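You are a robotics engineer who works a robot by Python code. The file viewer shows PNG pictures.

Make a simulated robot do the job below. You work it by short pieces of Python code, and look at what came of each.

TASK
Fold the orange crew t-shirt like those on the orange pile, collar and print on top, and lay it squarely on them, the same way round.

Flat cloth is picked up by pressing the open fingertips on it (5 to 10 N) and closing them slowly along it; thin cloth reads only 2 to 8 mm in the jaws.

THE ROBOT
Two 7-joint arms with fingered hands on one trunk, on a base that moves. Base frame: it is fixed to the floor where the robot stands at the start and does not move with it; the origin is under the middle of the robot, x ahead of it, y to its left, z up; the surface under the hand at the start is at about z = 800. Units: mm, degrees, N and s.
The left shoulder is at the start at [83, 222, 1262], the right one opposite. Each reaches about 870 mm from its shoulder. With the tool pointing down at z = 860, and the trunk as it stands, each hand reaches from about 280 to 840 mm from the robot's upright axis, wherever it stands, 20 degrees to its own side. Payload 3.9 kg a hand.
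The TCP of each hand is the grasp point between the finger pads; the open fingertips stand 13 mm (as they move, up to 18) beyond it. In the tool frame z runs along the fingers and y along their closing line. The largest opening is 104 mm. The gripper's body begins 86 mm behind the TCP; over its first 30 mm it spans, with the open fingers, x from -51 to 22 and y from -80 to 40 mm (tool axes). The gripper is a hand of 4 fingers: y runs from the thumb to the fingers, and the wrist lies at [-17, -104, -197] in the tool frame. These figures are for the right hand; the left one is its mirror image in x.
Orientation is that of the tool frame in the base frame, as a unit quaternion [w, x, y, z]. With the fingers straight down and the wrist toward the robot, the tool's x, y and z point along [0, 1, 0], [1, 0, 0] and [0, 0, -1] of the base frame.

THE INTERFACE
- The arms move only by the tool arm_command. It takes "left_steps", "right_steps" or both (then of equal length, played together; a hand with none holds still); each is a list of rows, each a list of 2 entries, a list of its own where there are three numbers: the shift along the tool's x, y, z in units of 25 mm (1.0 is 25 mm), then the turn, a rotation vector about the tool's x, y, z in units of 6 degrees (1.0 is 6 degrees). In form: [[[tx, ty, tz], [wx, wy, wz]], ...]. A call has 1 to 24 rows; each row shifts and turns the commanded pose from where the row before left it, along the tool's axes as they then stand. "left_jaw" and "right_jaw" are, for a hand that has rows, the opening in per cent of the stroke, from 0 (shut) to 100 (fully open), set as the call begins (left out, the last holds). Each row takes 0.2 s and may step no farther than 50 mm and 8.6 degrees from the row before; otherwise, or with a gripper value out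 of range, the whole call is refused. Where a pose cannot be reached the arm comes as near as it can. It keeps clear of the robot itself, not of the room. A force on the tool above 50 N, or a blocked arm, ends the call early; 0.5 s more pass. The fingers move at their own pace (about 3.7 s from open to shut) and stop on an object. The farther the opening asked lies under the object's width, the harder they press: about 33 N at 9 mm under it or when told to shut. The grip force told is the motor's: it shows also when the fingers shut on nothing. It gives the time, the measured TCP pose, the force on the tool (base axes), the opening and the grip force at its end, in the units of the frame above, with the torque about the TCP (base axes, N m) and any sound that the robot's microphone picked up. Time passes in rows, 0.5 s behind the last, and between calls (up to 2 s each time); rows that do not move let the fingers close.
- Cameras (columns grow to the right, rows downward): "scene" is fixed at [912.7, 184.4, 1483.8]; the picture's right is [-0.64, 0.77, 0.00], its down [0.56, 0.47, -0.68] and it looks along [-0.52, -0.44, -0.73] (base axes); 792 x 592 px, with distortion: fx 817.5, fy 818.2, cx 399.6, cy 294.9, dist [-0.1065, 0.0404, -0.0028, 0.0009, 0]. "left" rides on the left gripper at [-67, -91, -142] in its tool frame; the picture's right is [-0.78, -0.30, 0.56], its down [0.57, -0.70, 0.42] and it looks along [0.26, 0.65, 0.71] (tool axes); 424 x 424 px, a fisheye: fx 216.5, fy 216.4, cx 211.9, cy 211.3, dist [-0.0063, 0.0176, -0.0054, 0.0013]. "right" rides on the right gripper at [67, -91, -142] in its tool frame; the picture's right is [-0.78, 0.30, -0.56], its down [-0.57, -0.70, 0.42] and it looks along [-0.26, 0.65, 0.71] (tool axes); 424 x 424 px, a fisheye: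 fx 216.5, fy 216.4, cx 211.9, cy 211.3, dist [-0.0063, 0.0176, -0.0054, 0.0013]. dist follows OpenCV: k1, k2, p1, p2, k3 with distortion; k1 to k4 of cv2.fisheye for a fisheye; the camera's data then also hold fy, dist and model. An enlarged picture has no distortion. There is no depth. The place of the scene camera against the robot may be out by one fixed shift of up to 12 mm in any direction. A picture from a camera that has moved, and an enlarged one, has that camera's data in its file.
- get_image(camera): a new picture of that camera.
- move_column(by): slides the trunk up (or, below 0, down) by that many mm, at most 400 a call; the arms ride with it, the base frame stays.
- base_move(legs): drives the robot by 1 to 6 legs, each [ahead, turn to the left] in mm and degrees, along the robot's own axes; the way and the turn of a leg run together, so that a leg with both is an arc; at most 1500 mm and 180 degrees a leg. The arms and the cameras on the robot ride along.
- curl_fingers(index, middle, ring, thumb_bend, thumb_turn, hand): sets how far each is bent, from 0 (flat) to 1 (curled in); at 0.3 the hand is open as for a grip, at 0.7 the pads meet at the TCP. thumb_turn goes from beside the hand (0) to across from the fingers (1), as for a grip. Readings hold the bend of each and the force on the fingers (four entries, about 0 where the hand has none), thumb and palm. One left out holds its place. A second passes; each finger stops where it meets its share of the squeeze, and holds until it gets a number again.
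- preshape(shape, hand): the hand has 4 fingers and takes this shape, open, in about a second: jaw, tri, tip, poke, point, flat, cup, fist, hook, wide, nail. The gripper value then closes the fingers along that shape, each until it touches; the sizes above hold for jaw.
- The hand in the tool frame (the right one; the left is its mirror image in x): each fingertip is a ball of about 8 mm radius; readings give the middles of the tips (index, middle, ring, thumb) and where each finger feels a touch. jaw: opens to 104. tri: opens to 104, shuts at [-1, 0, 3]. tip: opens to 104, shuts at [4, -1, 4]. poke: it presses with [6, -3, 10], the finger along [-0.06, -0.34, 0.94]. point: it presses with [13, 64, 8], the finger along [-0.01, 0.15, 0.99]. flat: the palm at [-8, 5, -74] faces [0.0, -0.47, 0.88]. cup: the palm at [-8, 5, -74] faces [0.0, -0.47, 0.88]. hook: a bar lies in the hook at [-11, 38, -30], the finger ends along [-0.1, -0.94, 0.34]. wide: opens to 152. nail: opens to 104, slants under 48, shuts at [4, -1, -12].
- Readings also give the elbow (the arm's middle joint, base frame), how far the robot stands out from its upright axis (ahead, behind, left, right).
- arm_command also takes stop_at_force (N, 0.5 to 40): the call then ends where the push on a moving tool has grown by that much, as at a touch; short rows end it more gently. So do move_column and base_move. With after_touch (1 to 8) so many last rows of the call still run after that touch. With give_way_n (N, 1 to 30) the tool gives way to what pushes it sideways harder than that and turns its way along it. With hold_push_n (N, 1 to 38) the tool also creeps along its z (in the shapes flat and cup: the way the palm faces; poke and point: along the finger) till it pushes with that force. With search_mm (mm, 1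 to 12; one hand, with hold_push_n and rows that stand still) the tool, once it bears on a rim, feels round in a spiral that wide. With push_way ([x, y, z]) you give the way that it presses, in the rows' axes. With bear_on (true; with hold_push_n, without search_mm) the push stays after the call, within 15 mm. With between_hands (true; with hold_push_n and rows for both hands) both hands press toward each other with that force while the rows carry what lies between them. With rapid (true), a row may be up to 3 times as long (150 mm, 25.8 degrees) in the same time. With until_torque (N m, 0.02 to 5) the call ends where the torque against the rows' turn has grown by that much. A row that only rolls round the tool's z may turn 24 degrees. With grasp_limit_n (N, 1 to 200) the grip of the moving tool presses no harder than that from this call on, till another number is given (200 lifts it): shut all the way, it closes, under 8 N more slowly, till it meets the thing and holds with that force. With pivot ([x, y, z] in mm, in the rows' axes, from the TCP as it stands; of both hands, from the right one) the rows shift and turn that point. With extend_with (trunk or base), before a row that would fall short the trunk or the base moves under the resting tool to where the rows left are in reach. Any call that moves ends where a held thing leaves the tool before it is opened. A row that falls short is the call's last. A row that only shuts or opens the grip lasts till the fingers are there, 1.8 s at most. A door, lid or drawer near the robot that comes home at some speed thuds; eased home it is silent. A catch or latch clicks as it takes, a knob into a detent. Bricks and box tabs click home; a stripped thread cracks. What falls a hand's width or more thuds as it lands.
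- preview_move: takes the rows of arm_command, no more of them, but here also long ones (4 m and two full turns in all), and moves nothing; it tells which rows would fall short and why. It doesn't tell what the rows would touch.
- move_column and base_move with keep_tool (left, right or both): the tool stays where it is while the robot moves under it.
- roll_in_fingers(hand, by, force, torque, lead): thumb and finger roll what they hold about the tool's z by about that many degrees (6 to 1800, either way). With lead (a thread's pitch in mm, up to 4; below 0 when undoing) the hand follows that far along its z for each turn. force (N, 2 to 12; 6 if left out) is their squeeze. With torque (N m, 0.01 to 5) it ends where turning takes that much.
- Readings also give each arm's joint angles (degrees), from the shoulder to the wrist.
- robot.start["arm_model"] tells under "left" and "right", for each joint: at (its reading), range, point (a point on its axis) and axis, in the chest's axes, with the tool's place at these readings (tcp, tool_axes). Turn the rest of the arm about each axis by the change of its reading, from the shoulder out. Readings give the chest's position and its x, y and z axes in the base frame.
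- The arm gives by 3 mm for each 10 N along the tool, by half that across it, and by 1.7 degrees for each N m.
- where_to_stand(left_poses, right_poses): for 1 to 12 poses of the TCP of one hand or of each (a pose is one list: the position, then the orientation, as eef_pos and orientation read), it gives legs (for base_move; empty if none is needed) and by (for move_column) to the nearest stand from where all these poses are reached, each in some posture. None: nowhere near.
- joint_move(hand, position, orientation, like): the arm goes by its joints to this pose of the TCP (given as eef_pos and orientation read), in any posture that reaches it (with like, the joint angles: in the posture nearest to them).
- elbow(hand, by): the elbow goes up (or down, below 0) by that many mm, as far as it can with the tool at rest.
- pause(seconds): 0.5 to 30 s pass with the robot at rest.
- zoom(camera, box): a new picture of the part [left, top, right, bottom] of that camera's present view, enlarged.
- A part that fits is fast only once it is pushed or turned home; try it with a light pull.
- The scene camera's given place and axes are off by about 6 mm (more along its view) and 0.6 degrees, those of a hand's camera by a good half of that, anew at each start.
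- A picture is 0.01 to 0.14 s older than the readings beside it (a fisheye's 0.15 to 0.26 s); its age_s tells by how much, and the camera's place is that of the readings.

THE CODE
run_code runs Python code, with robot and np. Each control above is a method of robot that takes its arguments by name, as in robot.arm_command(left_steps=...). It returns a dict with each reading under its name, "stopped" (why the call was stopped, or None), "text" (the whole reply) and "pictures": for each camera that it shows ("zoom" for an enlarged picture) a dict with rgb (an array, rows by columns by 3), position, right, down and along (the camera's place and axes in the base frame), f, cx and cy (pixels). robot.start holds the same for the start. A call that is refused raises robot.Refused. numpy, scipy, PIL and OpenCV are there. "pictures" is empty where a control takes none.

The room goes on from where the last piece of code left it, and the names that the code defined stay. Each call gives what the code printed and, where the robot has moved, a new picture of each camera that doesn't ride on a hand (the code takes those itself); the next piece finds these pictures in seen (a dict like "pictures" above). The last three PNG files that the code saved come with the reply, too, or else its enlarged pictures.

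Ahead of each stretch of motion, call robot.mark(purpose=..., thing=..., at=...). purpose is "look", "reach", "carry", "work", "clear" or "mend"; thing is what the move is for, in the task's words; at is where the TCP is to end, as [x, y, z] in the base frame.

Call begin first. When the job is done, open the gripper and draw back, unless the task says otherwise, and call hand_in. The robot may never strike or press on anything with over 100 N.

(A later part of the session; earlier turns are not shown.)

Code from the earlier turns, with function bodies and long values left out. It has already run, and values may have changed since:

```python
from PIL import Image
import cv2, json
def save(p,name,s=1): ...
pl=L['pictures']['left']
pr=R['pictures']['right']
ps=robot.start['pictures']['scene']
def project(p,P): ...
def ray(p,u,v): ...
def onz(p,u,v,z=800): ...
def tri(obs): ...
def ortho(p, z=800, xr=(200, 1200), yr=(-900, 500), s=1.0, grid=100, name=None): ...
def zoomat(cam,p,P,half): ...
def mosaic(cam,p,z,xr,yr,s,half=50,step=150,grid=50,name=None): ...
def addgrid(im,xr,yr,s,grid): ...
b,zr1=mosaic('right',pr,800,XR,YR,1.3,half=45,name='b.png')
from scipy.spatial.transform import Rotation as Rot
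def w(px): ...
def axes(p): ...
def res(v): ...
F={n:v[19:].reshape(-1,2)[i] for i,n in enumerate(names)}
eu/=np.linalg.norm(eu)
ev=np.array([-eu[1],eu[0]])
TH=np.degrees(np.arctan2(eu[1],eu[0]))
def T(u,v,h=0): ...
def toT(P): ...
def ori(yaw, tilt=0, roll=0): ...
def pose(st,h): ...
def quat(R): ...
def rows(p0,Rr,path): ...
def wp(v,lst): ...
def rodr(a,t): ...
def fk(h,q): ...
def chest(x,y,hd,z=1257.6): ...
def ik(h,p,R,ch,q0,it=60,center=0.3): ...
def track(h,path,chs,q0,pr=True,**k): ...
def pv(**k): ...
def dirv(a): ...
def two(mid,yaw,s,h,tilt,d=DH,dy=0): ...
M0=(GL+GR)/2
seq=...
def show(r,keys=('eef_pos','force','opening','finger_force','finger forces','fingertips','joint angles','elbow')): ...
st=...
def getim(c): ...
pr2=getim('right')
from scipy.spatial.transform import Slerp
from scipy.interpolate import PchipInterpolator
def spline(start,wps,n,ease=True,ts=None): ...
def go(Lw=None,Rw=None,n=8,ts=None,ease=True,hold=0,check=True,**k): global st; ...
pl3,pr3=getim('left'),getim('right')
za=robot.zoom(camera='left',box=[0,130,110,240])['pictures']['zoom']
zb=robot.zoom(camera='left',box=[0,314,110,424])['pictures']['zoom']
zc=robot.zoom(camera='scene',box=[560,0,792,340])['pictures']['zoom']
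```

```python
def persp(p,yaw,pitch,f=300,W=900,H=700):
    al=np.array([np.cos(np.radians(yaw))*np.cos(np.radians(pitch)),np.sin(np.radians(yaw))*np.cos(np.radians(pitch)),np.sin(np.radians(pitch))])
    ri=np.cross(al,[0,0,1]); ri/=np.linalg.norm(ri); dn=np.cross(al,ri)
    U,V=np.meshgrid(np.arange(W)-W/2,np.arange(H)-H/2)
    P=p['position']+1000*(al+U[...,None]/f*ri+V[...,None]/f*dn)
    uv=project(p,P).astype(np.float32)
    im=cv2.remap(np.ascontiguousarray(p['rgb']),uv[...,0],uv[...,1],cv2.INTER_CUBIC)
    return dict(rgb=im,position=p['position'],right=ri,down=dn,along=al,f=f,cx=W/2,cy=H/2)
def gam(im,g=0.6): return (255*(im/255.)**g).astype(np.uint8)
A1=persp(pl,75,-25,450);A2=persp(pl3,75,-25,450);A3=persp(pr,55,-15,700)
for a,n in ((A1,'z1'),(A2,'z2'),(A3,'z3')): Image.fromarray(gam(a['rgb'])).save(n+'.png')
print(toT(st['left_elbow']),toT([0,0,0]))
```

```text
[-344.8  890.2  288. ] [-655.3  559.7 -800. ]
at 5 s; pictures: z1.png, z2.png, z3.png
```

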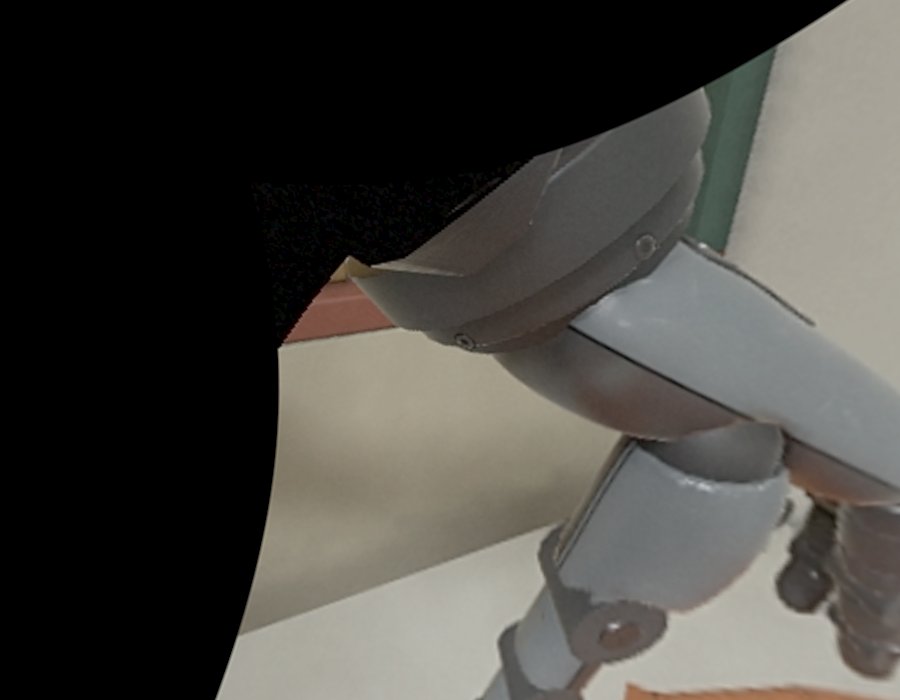

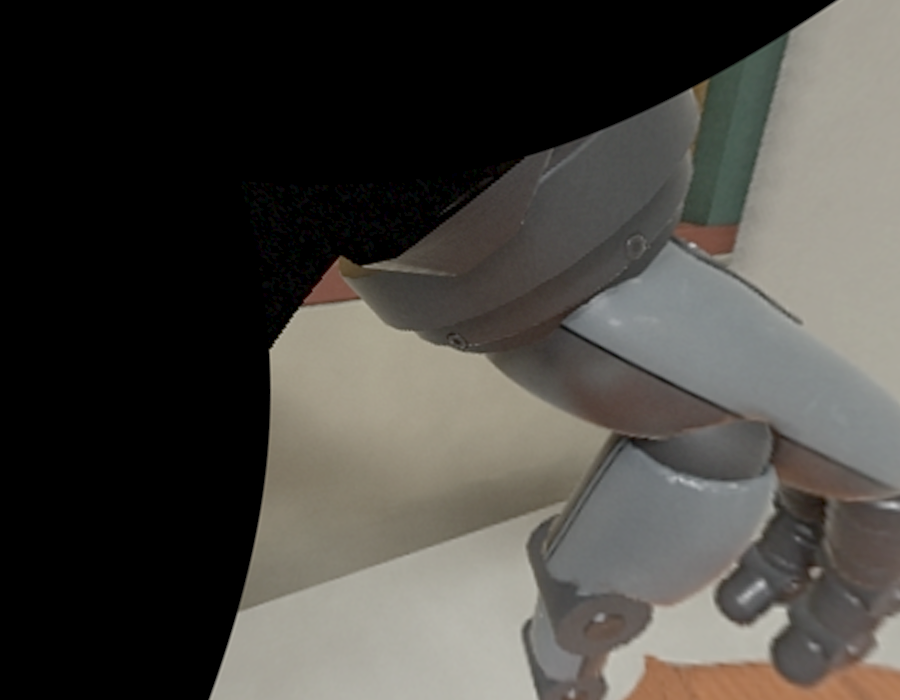

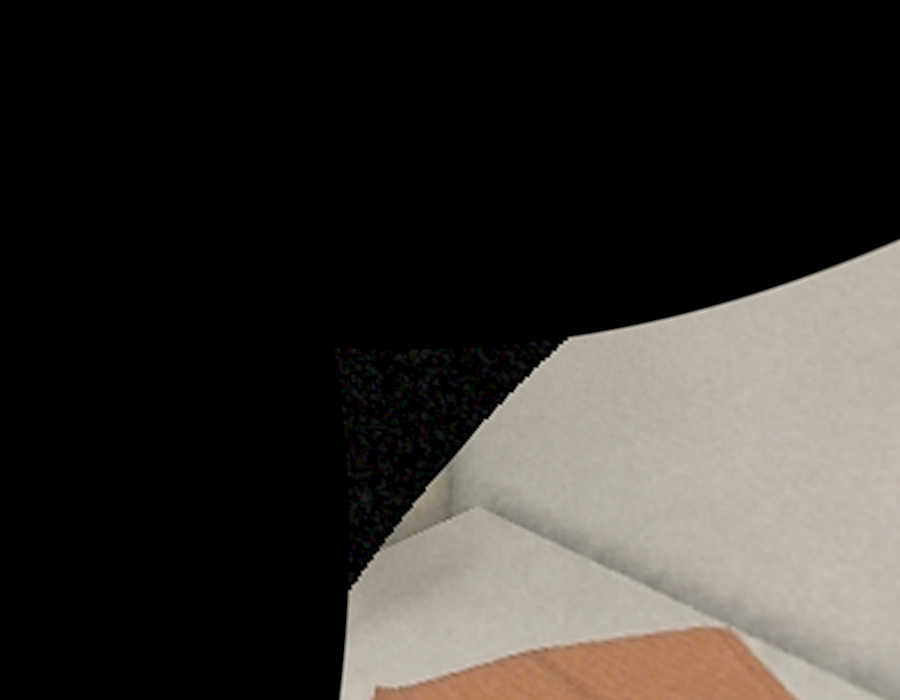

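```python
def plane_line(p1,l1,p2,l2):
    # horizontal line along eu: find (v,z)
    A=[];b=[]
    for p,l in ((p1,l1),(p2,l2)):
        for (u,v_) in l:
            d=ray(p,u,v_); o=toT(p['position']); dv=d[:2]@ev; dz=d[2]
            A.append([dz,-dv]); b.append(dz*o[1]-dv*o[2])
    return np.linalg.lstsq(np.array(A),np.array(b),rcond=None)[0]
print('ledge lower edge v,h',plane_line(A1,[(290,342),(390,329)],A2,[(305,305),(355,300)]))
print('table left edge v,h',plane_line(A1,[(245,632),(550,524)],A2,[(245,609),(555,503)]))
for uu in (400,420,450):
    d=ray(A3,452,490); o=toT(pr['position']); du=d[:2]@eu; print('corner',uu,o[1]+(uu-o[0])/du*(d[:2]@ev))
    d=ray(A2,736,240); o=toT(pl3['position']); du=d[:2]@eu; t=(uu-o[0])/du; print('ledge end',uu,o[1]+t*(d[:2]@ev),o[2]+t*d[2])
print(tri([(A3,452,490),(A2,565,500)]))
# base as seen at the start
best=None
ims=[]
for zz in (250,):
    im=ortho(pr,zz,(0,700),(-600,300),1.2,50)
    for q in zr1:
        o_=ortho(q,zz,(0,700),(-600,300),1.2,0); m=o_.sum(2)>0; im[m]=o_[m]
    Image.fromarray(gam(addgrid(im,(0,700),(-600,300),1.2,50))).save('a.png')
```

```text
ledge lower edge v,h [946.6 258.6]
table left edge v,h [873.2   2.9]
corner 400 974.7755934333185
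ledge end 400 938.5234174381067 276.1381313205886
corner 420 996.04140349702
ledge end 420 952.395583144796 272.03570158067225
corner 450 1027.9401185925724
ledge end 450 973.2038317048298 265.88205697079763
(array([ 619.9,  144.5, 1054.4]), [np.float64(61.15729300012586), np.float64(61.15729300012562)])
at 5 s; pictures: a.png
```

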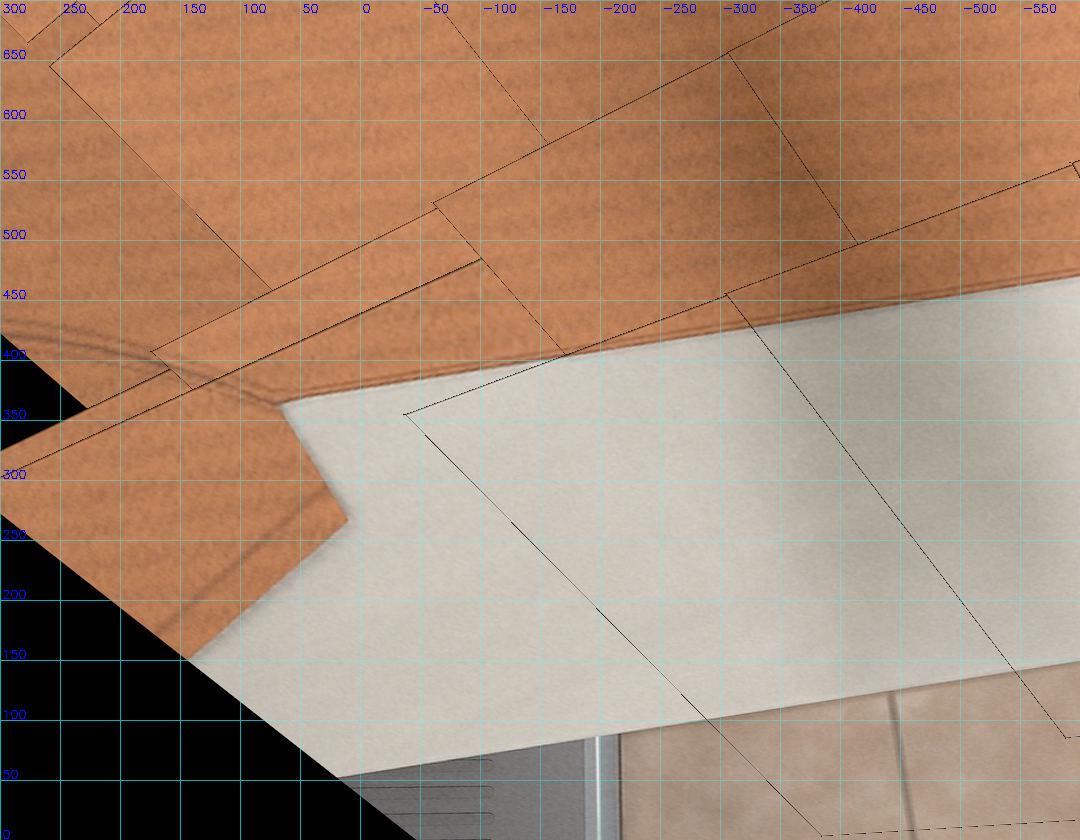

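```python
def relp(pp,stand,dz=0):
    Rz=Rot.from_euler('z',-stand[2],degrees=True)
    return (Rz.apply(pp[0]-np.array([stand[0],stand[1],dz])),Rz*pp[1])
def mkseq(MID,PH):
    return [two(M0,TH,0,100,0),two(M0,TH,0,13,0),two((M0+MID)/2,(TH+PH)/2,10,270,12),two(MID,PH,20,540,25),two(MID,PH,140,400,25),two(MID,PH,265,275,25),two(MID,PH,130,140,25),two(MID,PH,0,25,25)]
for (u,v_,hd) in [(-715,300,0),(-715,250,0),(-750,300,0),(-750,260,5),(-730,280,-5),(-700,200,5)]:
    sx=T(u,v_); stand=(sx[0],sx[1],hd)
    for MID_,PH_ in [(np.array([480,-150,800.]),-11.),(T(-200,335),TH)]:
        sq=mkseq(MID_,PH_)
        print((u,v_,hd),np.round(sx[:2]),round(PH_),pv(left_steps=rows(*pose(st,'left'),[relp(s[0],stand) for s in sq]),right_steps=rows(*pose(st,'right'),[relp(s[1],stand) for s in sq])))
for px in [(690,5),(470,50),(660,300),(560,10),(720,100)]: print(px,onz(ps,*px,0))
```

```text
(-715, 300, 0) [ -23. -265.] -11 ['right hand would fall short: row 4, 5 (row 4: joint 4, 6 at its end (1 is at the shoulder); short by 124.0 mm and 7.0 degrees; another posture of the arm reaches the last pose; with extend_with the robot looks for a place from which the rows are in reach)']
(-715, 300, 0) [ -23. -265.] 8 ['every row is in reach']
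(-715, 250, 0) [ -16. -315.] -11 ['right hand would fall short: row 4, 5 (row 4: joint 4, 6 at its end (1 is at the shoulder); short by 136.0 mm and 7.0 degrees; another posture of the arm reaches the last pose; with extend_with the robot looks for a place from which the rows are in reach)']
(-715, 250, 0) [ -16. -315.] 8 ['every row is in reach']
(-750, 300, 0) [ -57. -270.] -11 ['every row is in reach']
(-750, 300, 0) [ -57. -270.] 8 ['every row is in reach']
(-750, 260, 5) [ -52. -310.] -11 ['left hand would fall short: row 6 (row 6: the arm is stretched; short by 17.0 mm and 0.0 degrees; another posture of the arm reaches the last pose; with extend_with the robot looks for a place from which the rows are in reach)', 'right hand would fall short: row 4 (row 4: joint 4, 6 at its end (1 is at the shoulder); short by 58.0 mm and 4.0 degrees; another posture of the arm reaches the last pose; with extend_with the robot looks for a place from which the rows are in reach)']
(-750, 260, 5) [ -52. -310.] 8 ['every row is in reach']
(-730, 280, -5) [ -35. -287.] -11 ['every row is in reach']
(-730, 280, -5) [ -35. -287.] 8 ['every row is in reach']
(-700, 200, 5) [   6. -362.] -11 ["right hand would fall short: row 4, 5 (row 4: the arm would meet the robot's body; short by 158.0 mm and 9.0 degrees; another posture of the arm reaches the last pose; with extend_with the robot looks for a place from which the rows are in reach)"]
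(-700, 200, 5) [   6. -362.] 8 ['every row is in reach']
(690, 5) [-2005.8  -811.3     0. ]
(470, 50) [-1186.8 -1250.9     0. ]
(660, 300) [-544.4 -189.2   -0. ]
(560, 10) [-1637.5 -1165.6     0. ]
(720, 100) [-1473.8  -449.9     0. ]
at 5 s; pictures: scene
```

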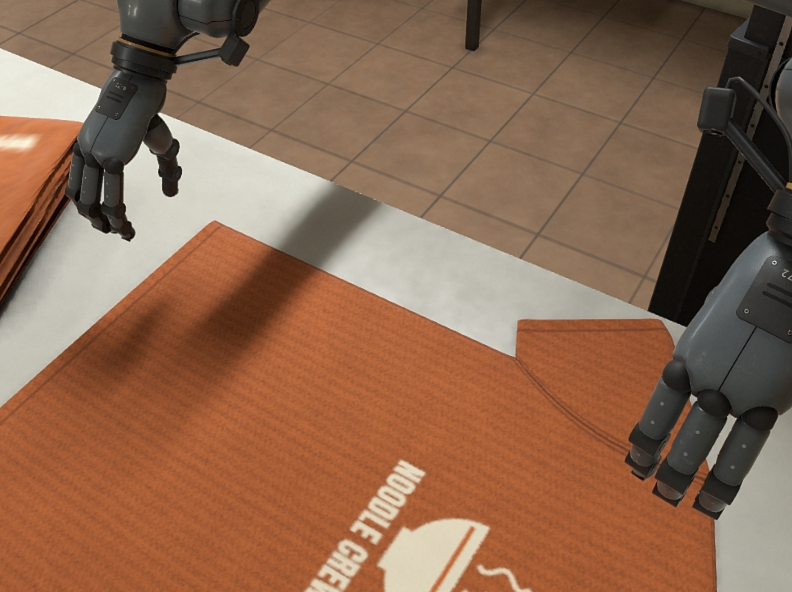

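```python
robot.mark(purpose='reach',thing='orange crew t-shirt, from a stand clear of the left wall',at=list(map(float,T(-135,640,13))))
st=robot.base_move(legs=[[0,-96],[275,0],[0,93]])
print(st['text'])
```

```text
clock: 15.0
left_eef_pos: [557.1, -188.6, 1048.9]
left_orientation: [0.002, 0.726, 0.687, 0.0]
left_force: [0.0, 0.3, -0.2]
left_wrist_torque: [-0.04, -0.01, -0.01]
left_opening: 53.5
left_finger_force: 0.0
left_shape: jaw
left_bend: [0.5, 0.5, 0.49, 0.49, 1.0]
left_finger forces: [0.0, 0.0, 0.0, 0.1, 0.0, 0.0]
left_fingertips: [[-10.4, 33.1, 3.6], [10.7, 33.8, 3.8], [33.9, 35.4, -0.3], [0.8, -35.0, 3.4]]
left_joint angles: [35.2, 38.9, -34.4, 118.7, 26.2, -94.0, 53.7]
left_elbow: [256.0, 77.0, 1086.9]
right_eef_pos: [525.2, -765.6, 915.9]
right_orientation: [-0.003, 0.681, 0.732, 0.0]
right_force: [-0.2, 0.2, 0.4]
right_wrist_torque: [-0.04, 0.01, -0.02]
right_opening: 53.8
right_finger_force: 0.0
right_shape: jaw
right_bend: [0.49, 0.49, 0.49, 0.49, 1.0]
right_finger forces: [0.0, 0.0, 0.0, 0.0, 0.1, 0.1]
right_fingertips: [[9.5, 34.1, 4.2], [-11.3, 36.2, 4.0], [-32.4, 35.6, -0.1], [-0.5, -35.7, 3.6]]
right_joint angles: [11.5, 68.5, -19.8, 94.9, 63.3, -47.7, 9.3]
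right_elbow: [73.0, -768.0, 1151.8]
trunk travel left (down, up): [-711.0, 229.0]
robot x, y, heading: [-32.3, -272.5, -4.4]
stands out: [660.0, 240.0, 450.0, 560.0]
chest position: [-30.5, -274.1, 1257.9]
chest axes: [[0.9974, -0.0716, -0.0003], [0.0716, 0.9974, -0.0001], [0.0003, 0.0001, 1.0]]
stops so far: 1
at 15 s; pictures: scene
```

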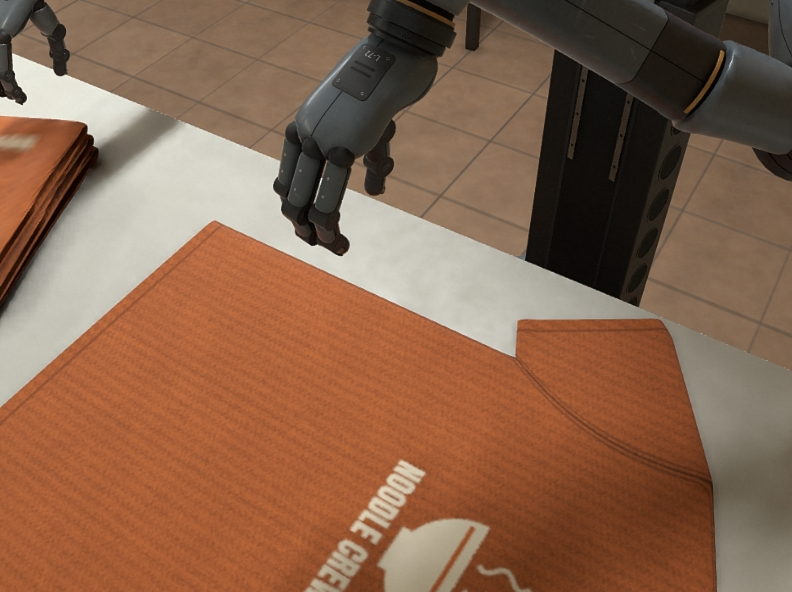

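```python
pl4,pr4=getim('left'),getim('right'); save(pl4,'l.png',2); save(pr4,'r.png',2)
a,zl4=mosaic('left',pl4,850,(400,1050),(-1050,-400),1.5,half=40,name='a.png')
b,zr4=mosaic('right',pr4,850,(400,1050),(-1050,-400),1.5,half=60,name='b.png')
```

```text
at 15 s; pictures: r.png, a.png, b.png
```

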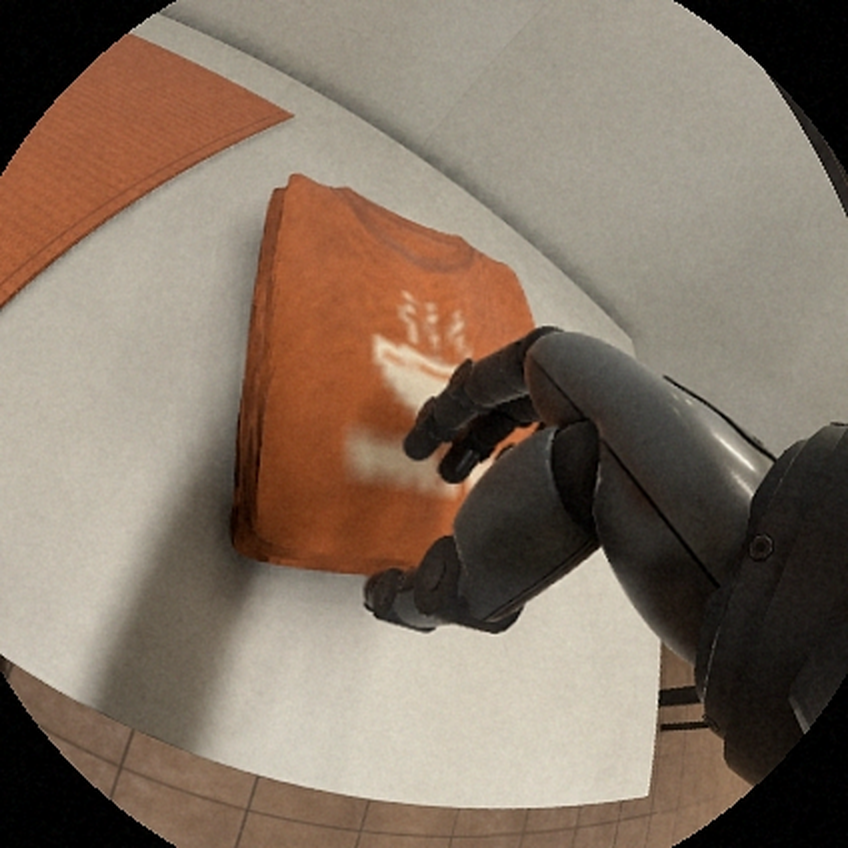

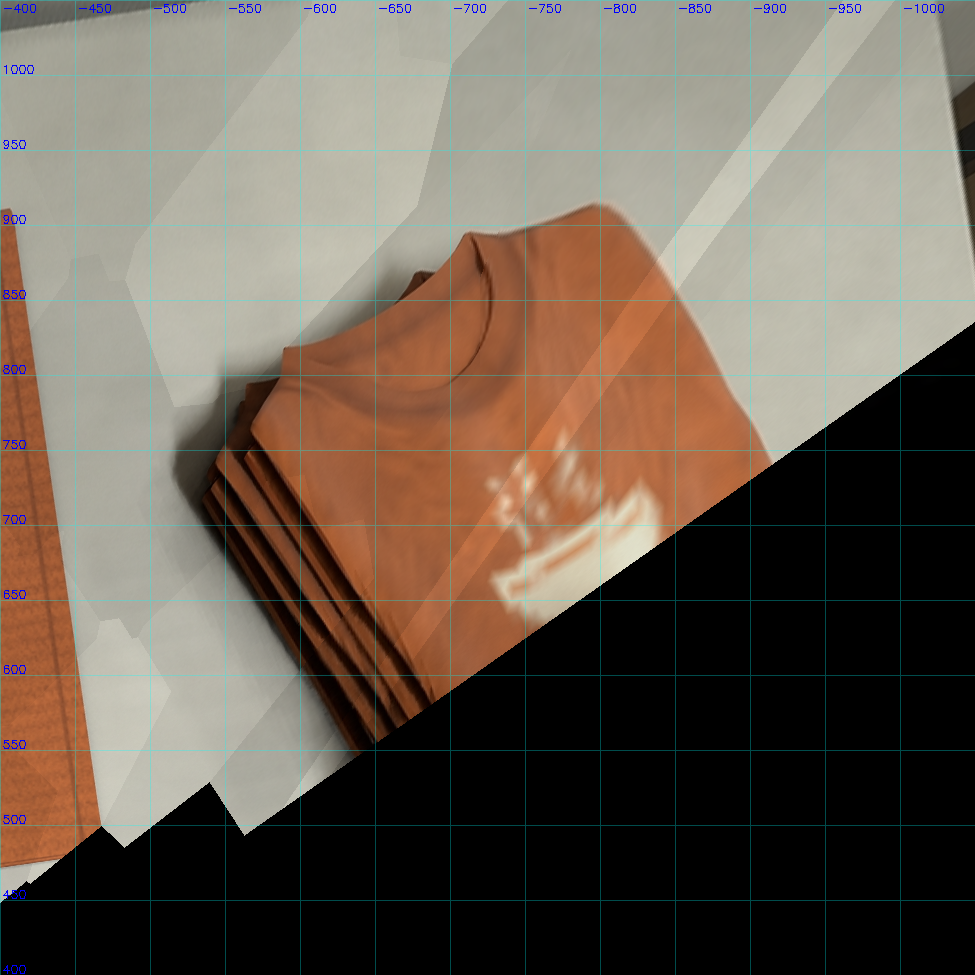

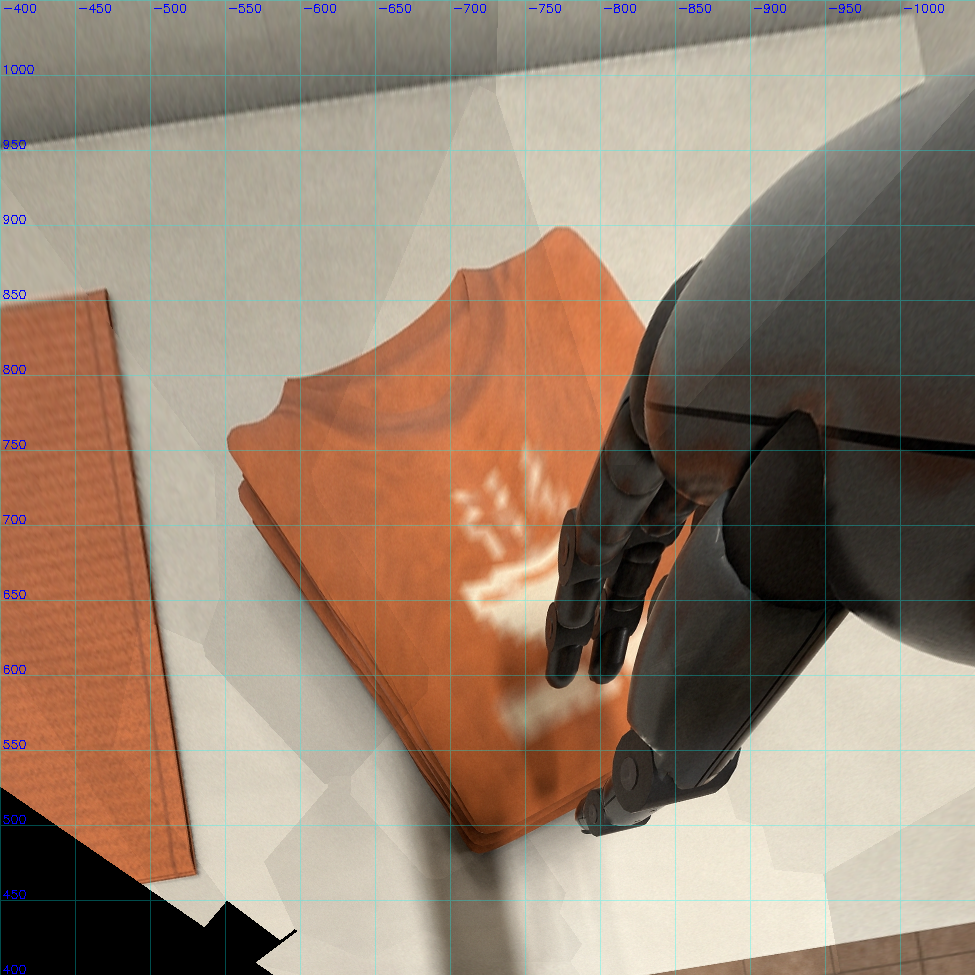

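```python
robot.mark(purpose='reach',thing='orange crew t-shirt, shoulder and hem on the near fold line',at=list(map(float,T(-135,640,13))))
go([(T(-135,500,150),ori(3)),(T(-135,640,32),ori(TH))],[(T(-175,-90,105),ori(5)),(T(-135,30,32),ori(TH))],n=14,ts=[0,.58,1],hold=0)
show(st); print([l for l in st['text'].split('\n') if 'leant' in l]); print(toT(st['left_elbow']))
pl5,pr5=getim('left'),getim('right'); save(pl5,'l.png',2); save(pr5,'r.png',2)
```

```text
t 18.3 stopped None
  left {'eef_pos': [504.6, 152.6, 830.7], 'force': [0.0, 0.0, -0.1], 'opening': 53.5, 'finger_force': 0.1, 'finger forces': [0.0, 0.0, 0.0, 0.1, 0.1, 0.1], 'fingertips': [[-10.4, 33.1, 3.6], [10.7, 33.8, 3.8], [33.9, 35.4, -0.3], [0.8, -35.0, 3.4]], 'joint angles': [-10.8, 53.6, -8.9, 102.8, 30.6, -47.9, 33.6], 'elbow': [53.0, 173.9, 1081.1]}
  right {'eef_pos': [589.8, -451.8, 833.3], 'force': [-0.7, 0.2, 0.3], 'opening': 53.8, 'finger_force': 0.2, 'finger forces': [0.1, 0.0, 0.0, 0.0, 0.0, 0.0], 'fingertips': [[9.5, 34.1, 4.2], [-11.3, 36.2, 4.0], [-32.4, 35.6, -0.1], [-0.5, -35.7, 3.6]], 'joint angles': [28.2, 33.1, -45.0, 88.8, 21.0, -55.8, 39.1], 'elbow': [176.1, -639.9, 1048.0]}
  [-30.7, -274.0, 1257.4] [-32.3, -272.5, -4.5]
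[]
[-578.4  724.4  281.1]
at 18 s; pictures: scene, l.png, r.png
```

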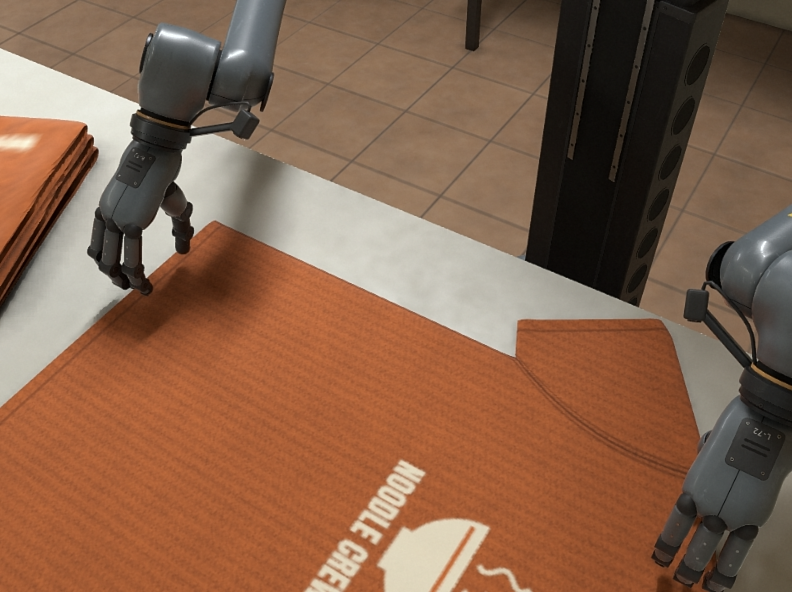

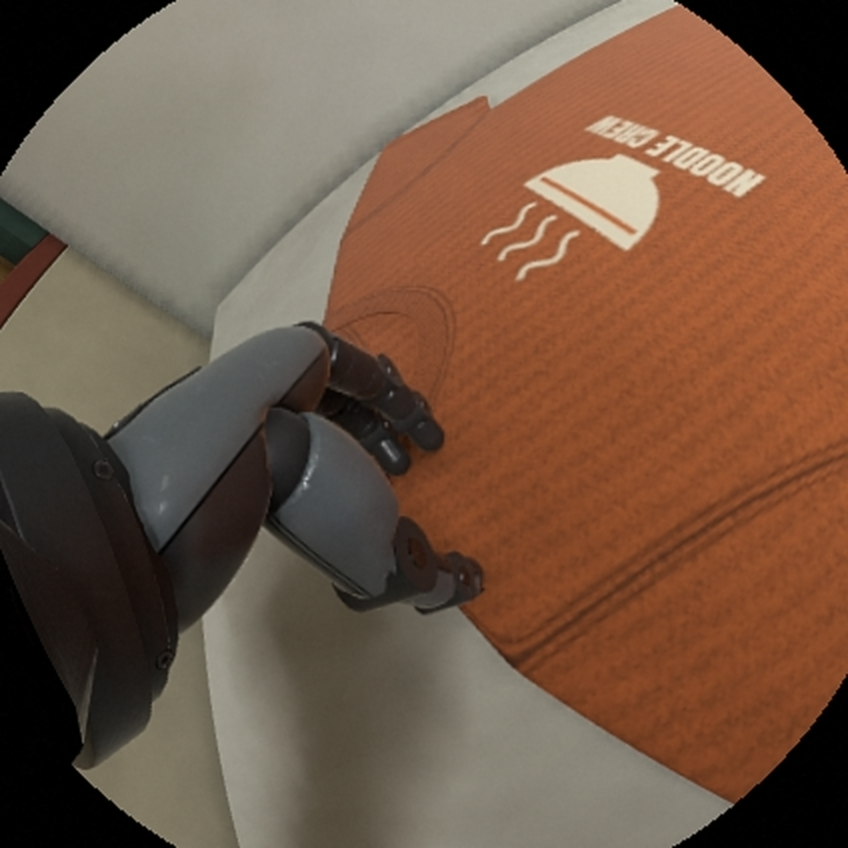

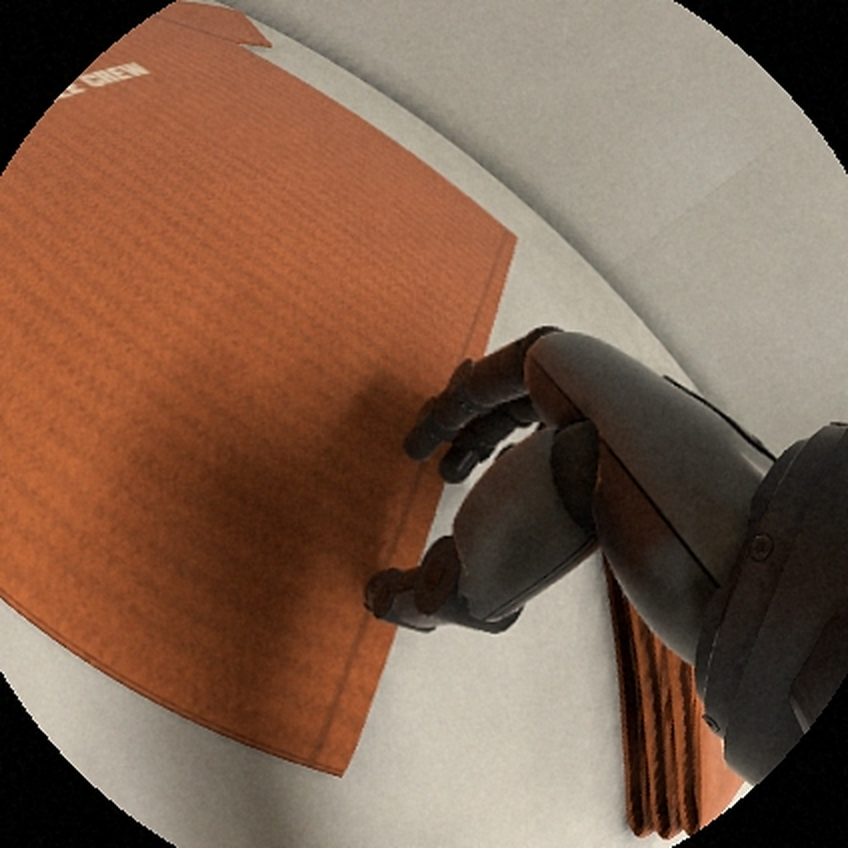

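```python
print('hem corner',toT(onz(pr5,343/2-.25,776/2-.25,801)),' shoulder seam',toT(onz(pl5,517/2-.25,668/2-.25,801)))
print('hem far',toT(onz(pr5,517/2,237/2,801)))
for h,p in (('left',pl5),('right',pr5)):
    P,R=pose(st,h); tips=P+R.apply(np.array(st[h+'_fingertips'])); print(h,project(p,tips)*2, [toT(t) for t in tips])
za=robot.zoom(camera='right',box=[130,330,220,420])['pictures']['zoom']
zb=robot.zoom(camera='left',box=[200,260,300,360])['pictures']['zoom']
zc=robot.zoom(camera='left',box=[150,130,250,230])['pictures']['zoom']
save(za,'z1.png',1.7);save(zb,'z2.png',1.7);save(zc,'z3.png',1.7)
```

```text
hem corner [-250.1    4.9    1. ]  shoulder seam [-207.1  640.1    1. ]
hem far [244.3  13.6   1. ]
left [[422.4 438.5]
 [388.  462.3]
 [347.  482.1]
 [451.9 582.4]] [array([-101.2,  629.5,   27.1]), array([-100.4,  650.6,   26.9]), array([-98.7, 673.8,  30.9]), array([-169.2,  640.9,   27.3])]
right [[423.9 436.5]
 [458.9 457.5]
 [495.7 478.7]
 [390.9 581.8]] [array([-100.5,   39. ,   29.2]), array([-98.5,  18.2,  29.3]), array([-99.2,  -2.9,  33.3]), array([-170.4,   29.3,   29.6])]
at 18 s; pictures: z1.png, z2.png, z3.png
```

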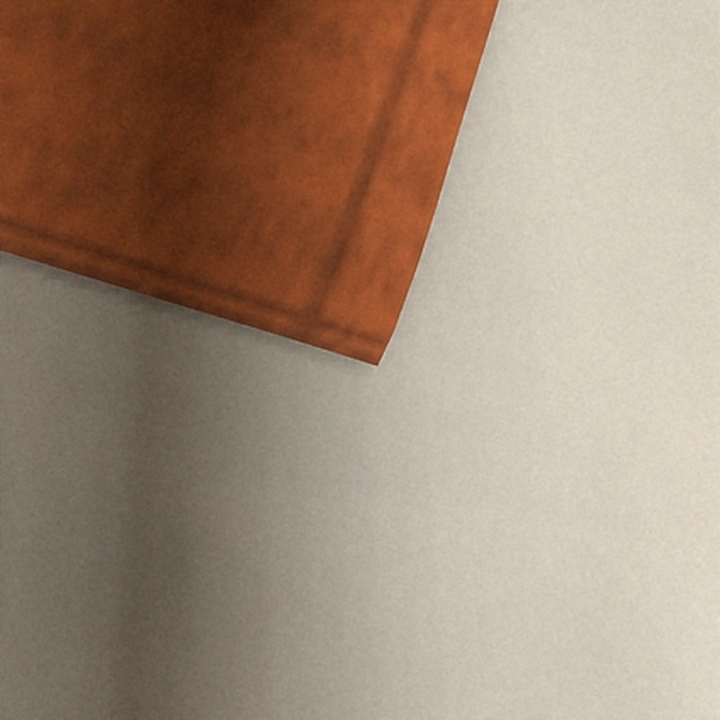

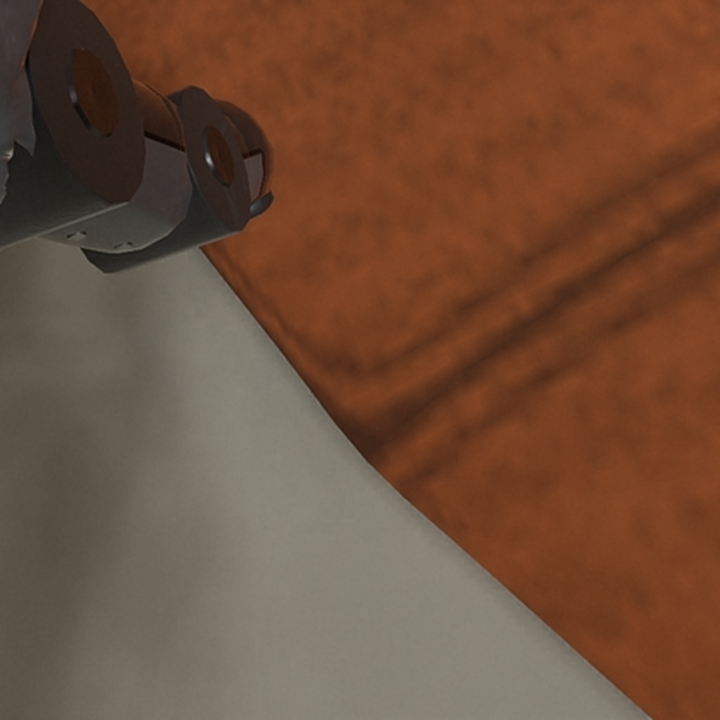

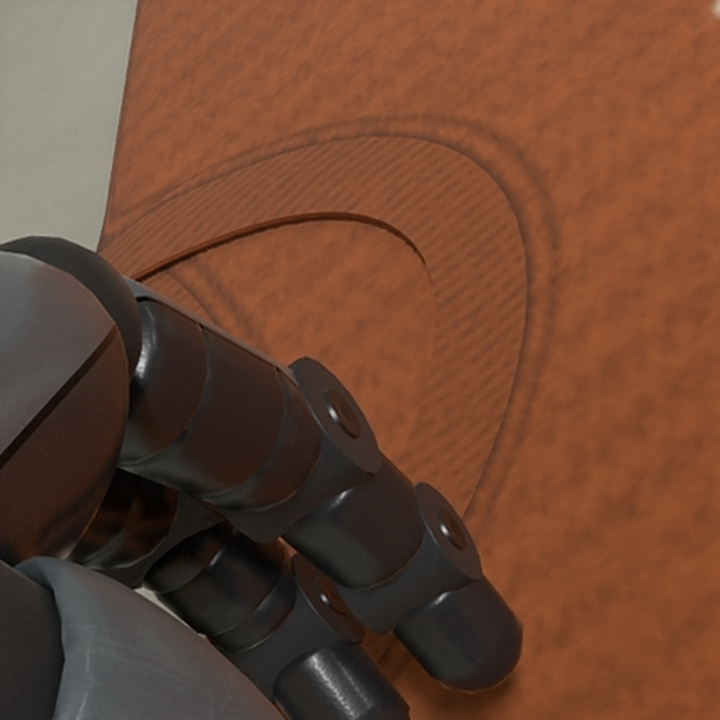

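```python
Z=[[0,0,0],[0,0,0]]
go([(T(-134,634,19),ori(TH))],[(T(-136,36,20),ori(TH))],n=2,ease=False)
st=robot.arm_command(left_steps=[Z]*6,right_steps=[Z]*6,hold_push_n=7)
show(st); print(toT(st['left_eef_pos']),toT(st['right_eef_pos']))
print('\n'.join(st['text'].split('\n')[-12:]))
```

```text
t 21.5 stopped None
  left {'eef_pos': [506.0, 146.3, 815.7], 'force': [-0.8, 0.2, 6.2], 'opening': 53.8, 'finger_force': 0.1, 'finger forces': [0.0, 0.0, 0.1, 0.0, 0.0, 0.0], 'fingertips': [[-9.8, 34.8, 4.1], [11.6, 34.6, 3.8], [33.9, 35.4, -0.3], [0.5, -36.6, 2.8]], 'joint angles': [-9.7, 51.3, -10.6, 100.5, 28.0, -46.2, 33.8], 'elbow': [56.1, 166.2, 1071.9]}
  right {'eef_pos': [587.5, -445.7, 815.2], 'force': [-0.2, -0.5, 8.1], 'opening': 54.0, 'finger_force': 0.1, 'finger forces': [0.1, 0.0, 0.1, 0.0, 0.0, 0.0], 'fingertips': [[10.8, 35.2, 4.5], [-11.3, 36.2, 4.0], [-32.4, 35.6, -0.1], [-0.8, -36.3, 2.5]], 'joint angles': [28.2, 31.8, -47.0, 85.9, 19.1, -53.2, 40.2], 'elbow': [176.1, -632.9, 1045.0]}
  [-32.5, -274.5, 1258.3] [-32.3, -272.5, -4.5]
[-133.7  633.6   15.7] [-136.1   36.    15.2]
right_finger forces: [0.1, 0.0, 0.1, 0.0, 0.0, 0.0]
right_fingertips: [[10.8, 35.2, 4.5], [-11.3, 36.2, 4.0], [-32.4, 35.6, -0.1], [-0.8, -36.3, 2.5]]
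right_joint angles: [28.2, 31.8, -47.0, 85.9, 19.1, -53.2, 40.2]
right_elbow: [176.1, -632.9, 1045.0]
left joints allow a turn about the tool's z of: [190.0, -180.0]
right joints allow a turn about the tool's z of: [110.0, -90.0]
trunk travel left (down, up): [-711.0, 229.0]
robot x, y, heading: [-32.3, -272.5, -4.5]
stands out: [700.0, 240.0, 520.0, 430.0]
chest position: [-32.5, -274.5, 1258.3]
chest axes: [[0.9974, -0.0724, 0.0016], [0.0724, 0.9974, 0.0004], [-0.0017, -0.0003, 1.0]]
stops so far: 1
at 22 s; pictures: scene
```

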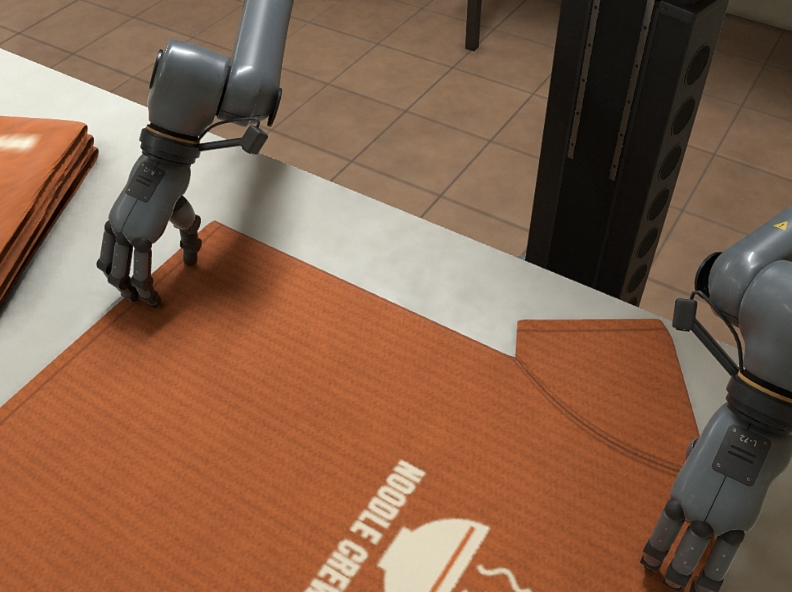

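```python
robot.mark(purpose='work',thing='orange crew t-shirt, pinch up the near fold line',at=st['left_eef_pos'])
st=robot.arm_command(left_steps=[Z]*12,right_steps=[Z]*12,hold_push_n=7,left_jaw=0,right_jaw=0)
show(st); print(toT(st['left_eef_pos']),toT(st['right_eef_pos']))
print('\n'.join(st['text'].split('\n')[-12:]))
def handzoom(box_l=[160,200,290,330],box_r=[134,200,264,330],s=1.7):
    za=robot.zoom(camera='left',box=box_l)['pictures']['zoom']; zb=robot.zoom(camera='right',box=box_r)['pictures']['zoom']
    im=np.hstack([za['rgb'],zb['rgb']]); im=gam(im,0.75)
    Image.fromarray(im).resize((int(im.shape[1]*s),int(im.shape[0]*s)),Image.LANCZOS).save('hz.png')
def hands(s=1.7):
    a,b=getim('left'),getim('right'); im=gam(np.hstack([a['rgb'],b['rgb']]),0.85)
    Image.fromarray(im).resize((int(im.shape[1]*s),int(im.shape[0]*s)),Image.LANCZOS).save('h.png'); return a,b
pl6,pr6=hands(); handzoom()
```

```text
t 26.9 stopped None
  left {'eef_pos': [506.5, 145.4, 816.0], 'force': [-0.2, -0.9, 7.0], 'opening': 0.0, 'finger_force': 32.9, 'finger forces': [0.0, 0.1, 0.1, 0.0, 0.0, 0.1], 'fingertips': [[-7.6, 4.3, 5.5], [11.0, 5.7, 4.6], [29.0, 1.3, 0.9], [0.6, -11.7, 3.6]], 'joint angles': [-9.5, 51.4, -10.7, 100.5, 28.2, -46.5, 33.8], 'elbow': [57.0, 167.3, 1071.9]}
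  right {'eef_pos': [587.2, -444.4, 815.6], 'force': [-0.3, 1.3, 6.9], 'opening': 0.0, 'finger_force': 32.6, 'finger forces': [0.0, 0.0, 0.1, 0.0, 0.0, 0.0], 'fingertips': [[6.5, 3.2, 4.1], [-10.1, 3.6, 4.1], [-29.0, 0.0, 0.1], [-1.0, -11.1, 2.7]], 'joint angles': [28.2, 31.8, -47.0, 86.1, 19.2, -53.3, 40.2], 'elbow': [176.1, -632.9, 1045.0]}
  [-32.4, -274.5, 1258.2] [-32.3, -272.5, -4.5]
[-133.4  632.6   16. ] [-136.2   37.3   15.6]
right_finger forces: [0.0, 0.0, 0.1, 0.0, 0.0, 0.0]
right_fingertips: [[6.5, 3.2, 4.1], [-10.1, 3.6, 4.1], [-29.0, 0.0, 0.1], [-1.0, -11.1, 2.7]]
right_joint angles: [28.2, 31.8, -47.0, 86.1, 19.2, -53.3, 40.2]
right_elbow: [176.1, -632.9, 1045.0]
left joints allow a turn about the tool's z of: [190.0, -180.0]
right joints allow a turn about the tool's z of: [110.0, -90.0]
trunk travel left (down, up): [-711.0, 229.0]
robot x, y, heading: [-32.3, -272.5, -4.5]
stands out: [680.0, 240.0, 520.0, 430.0]
chest position: [-32.4, -274.5, 1258.2]
chest axes: [[0.9974, -0.0724, 0.0016], [0.0724, 0.9974, 0.0004], [-0.0016, -0.0003, 1.0]]
stops so far: 1
at 27 s; pictures: scene, h.png, hz.png
```

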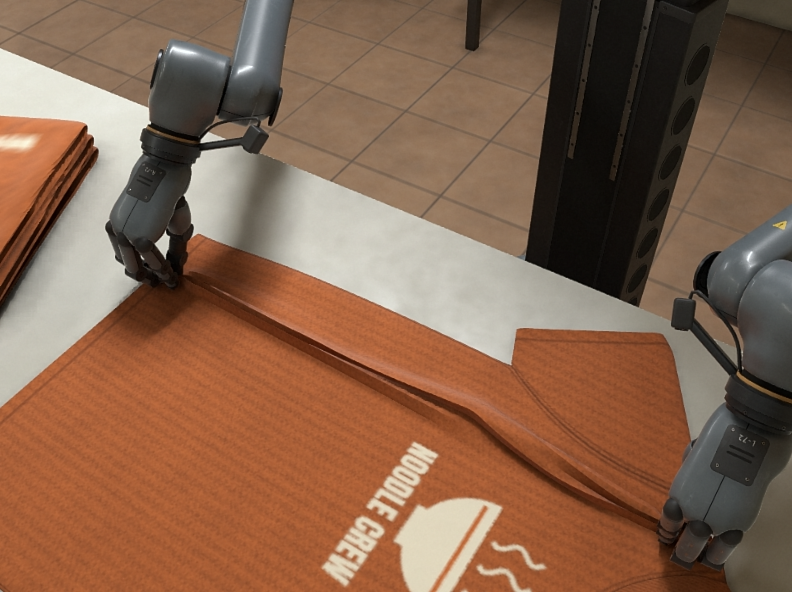

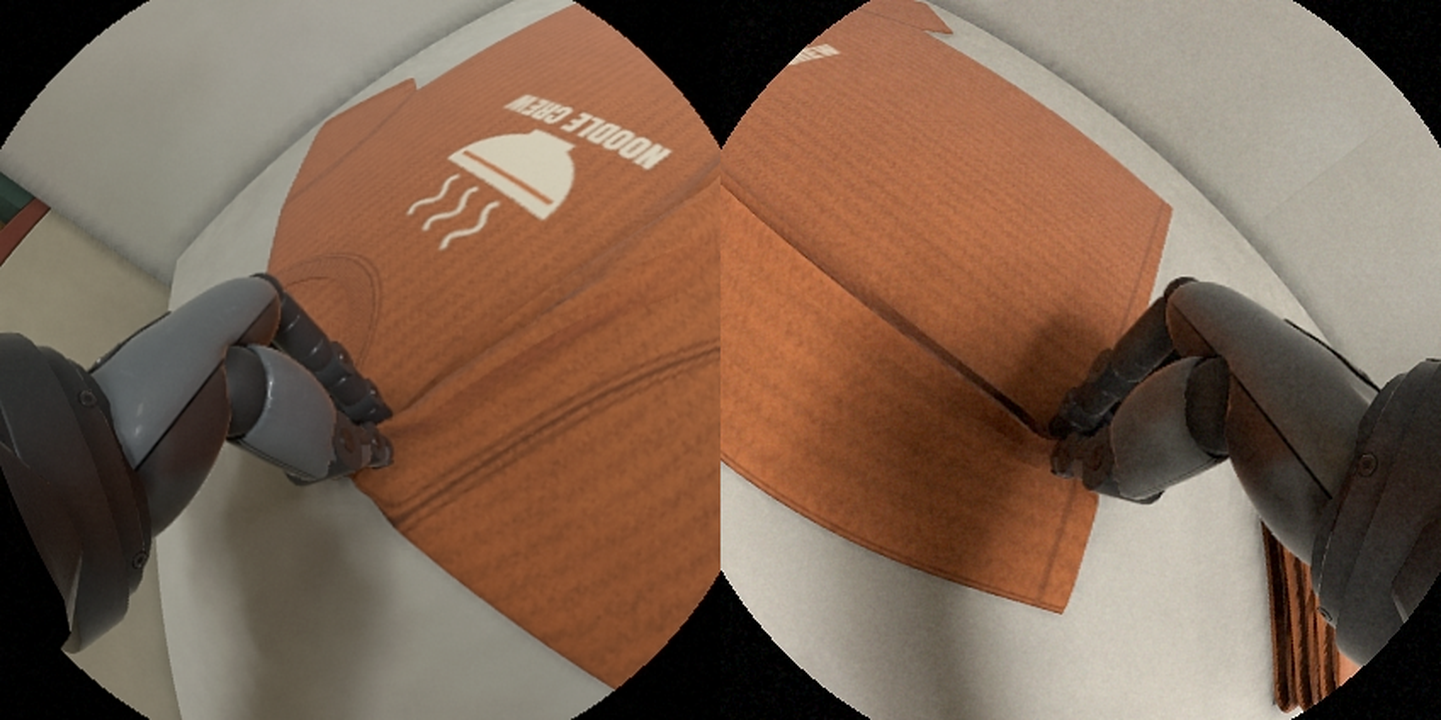

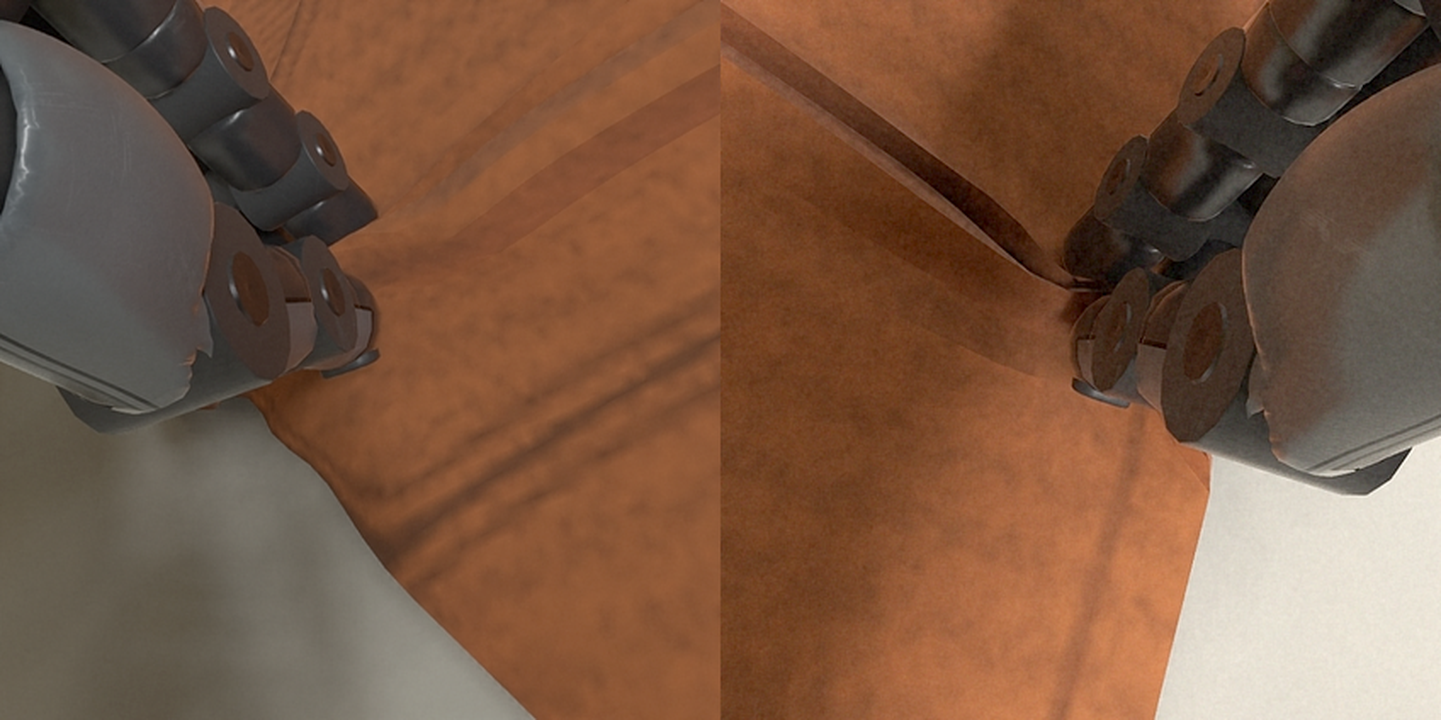

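```python
M0=T(-135,335); DH=602
robot.mark(purpose='work',thing='orange crew t-shirt, fold the sides under',at=list(map(float,two(M0,TH,0,150,0,DH)[0][0])))
a=two(M0,TH-2,0,150,6,DH)
go([a[0]],[a[1]],n=8)
show(st); print('\n'.join(st['text'].split('\n')[-5:]))
pl6,pr6=hands()
zz=robot.zoom(camera='scene',box=[0,60,330,400])['pictures']['zoom']; save(zz,'z1.png')
```

```text
t 29.1 stopped None
  left {'eef_pos': [515.1, 150.7, 944.3], 'force': [0.2, -1.2, -0.5], 'opening': 0.0, 'finger_force': 32.7, 'finger forces': [0.0, 0.0, 0.0, 0.0, 0.0, 0.1], 'fingertips': [[-7.6, 4.3, 5.5], [11.0, 5.7, 4.6], [29.0, 1.3, 0.9], [0.6, -11.7, 3.6]], 'joint angles': [-14.9, 60.0, 2.6, 115.8, 35.9, -54.1, 34.4], 'elbow': [43.0, 195.8, 1113.9]}
  right {'eef_pos': [579.0, -450.3, 945.1], 'force': [-0.3, 1.7, -0.3], 'opening': 0.0, 'finger_force': 32.9, 'finger forces': [0.0, 0.0, 0.0, 0.0, 0.0, 0.0], 'fingertips': [[6.5, 3.2, 4.1], [-10.1, 3.6, 4.1], [-29.0, 0.0, 0.1], [-2.1, -10.8, 3.2]], 'joint angles': [28.0, 39.1, -39.7, 106.8, 20.2, -67.1, 43.5], 'elbow': [171.0, -667.0, 1064.9]}
  [-30.4, -274.3, 1257.8] [-32.3, -272.5, -4.5]
robot x, y, heading: [-32.3, -272.5, -4.5]
stands out: [670.0, 240.0, 550.0, 460.0]
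chest position: [-30.4, -274.3, 1257.8]
chest axes: [[0.9974, -0.0724, -0.0003], [0.0724, 0.9974, 0.0], [0.0003, 0.0, 1.0]]
stops so far: 1
at 30 s; pictures: scene, h.png, z1.png
```

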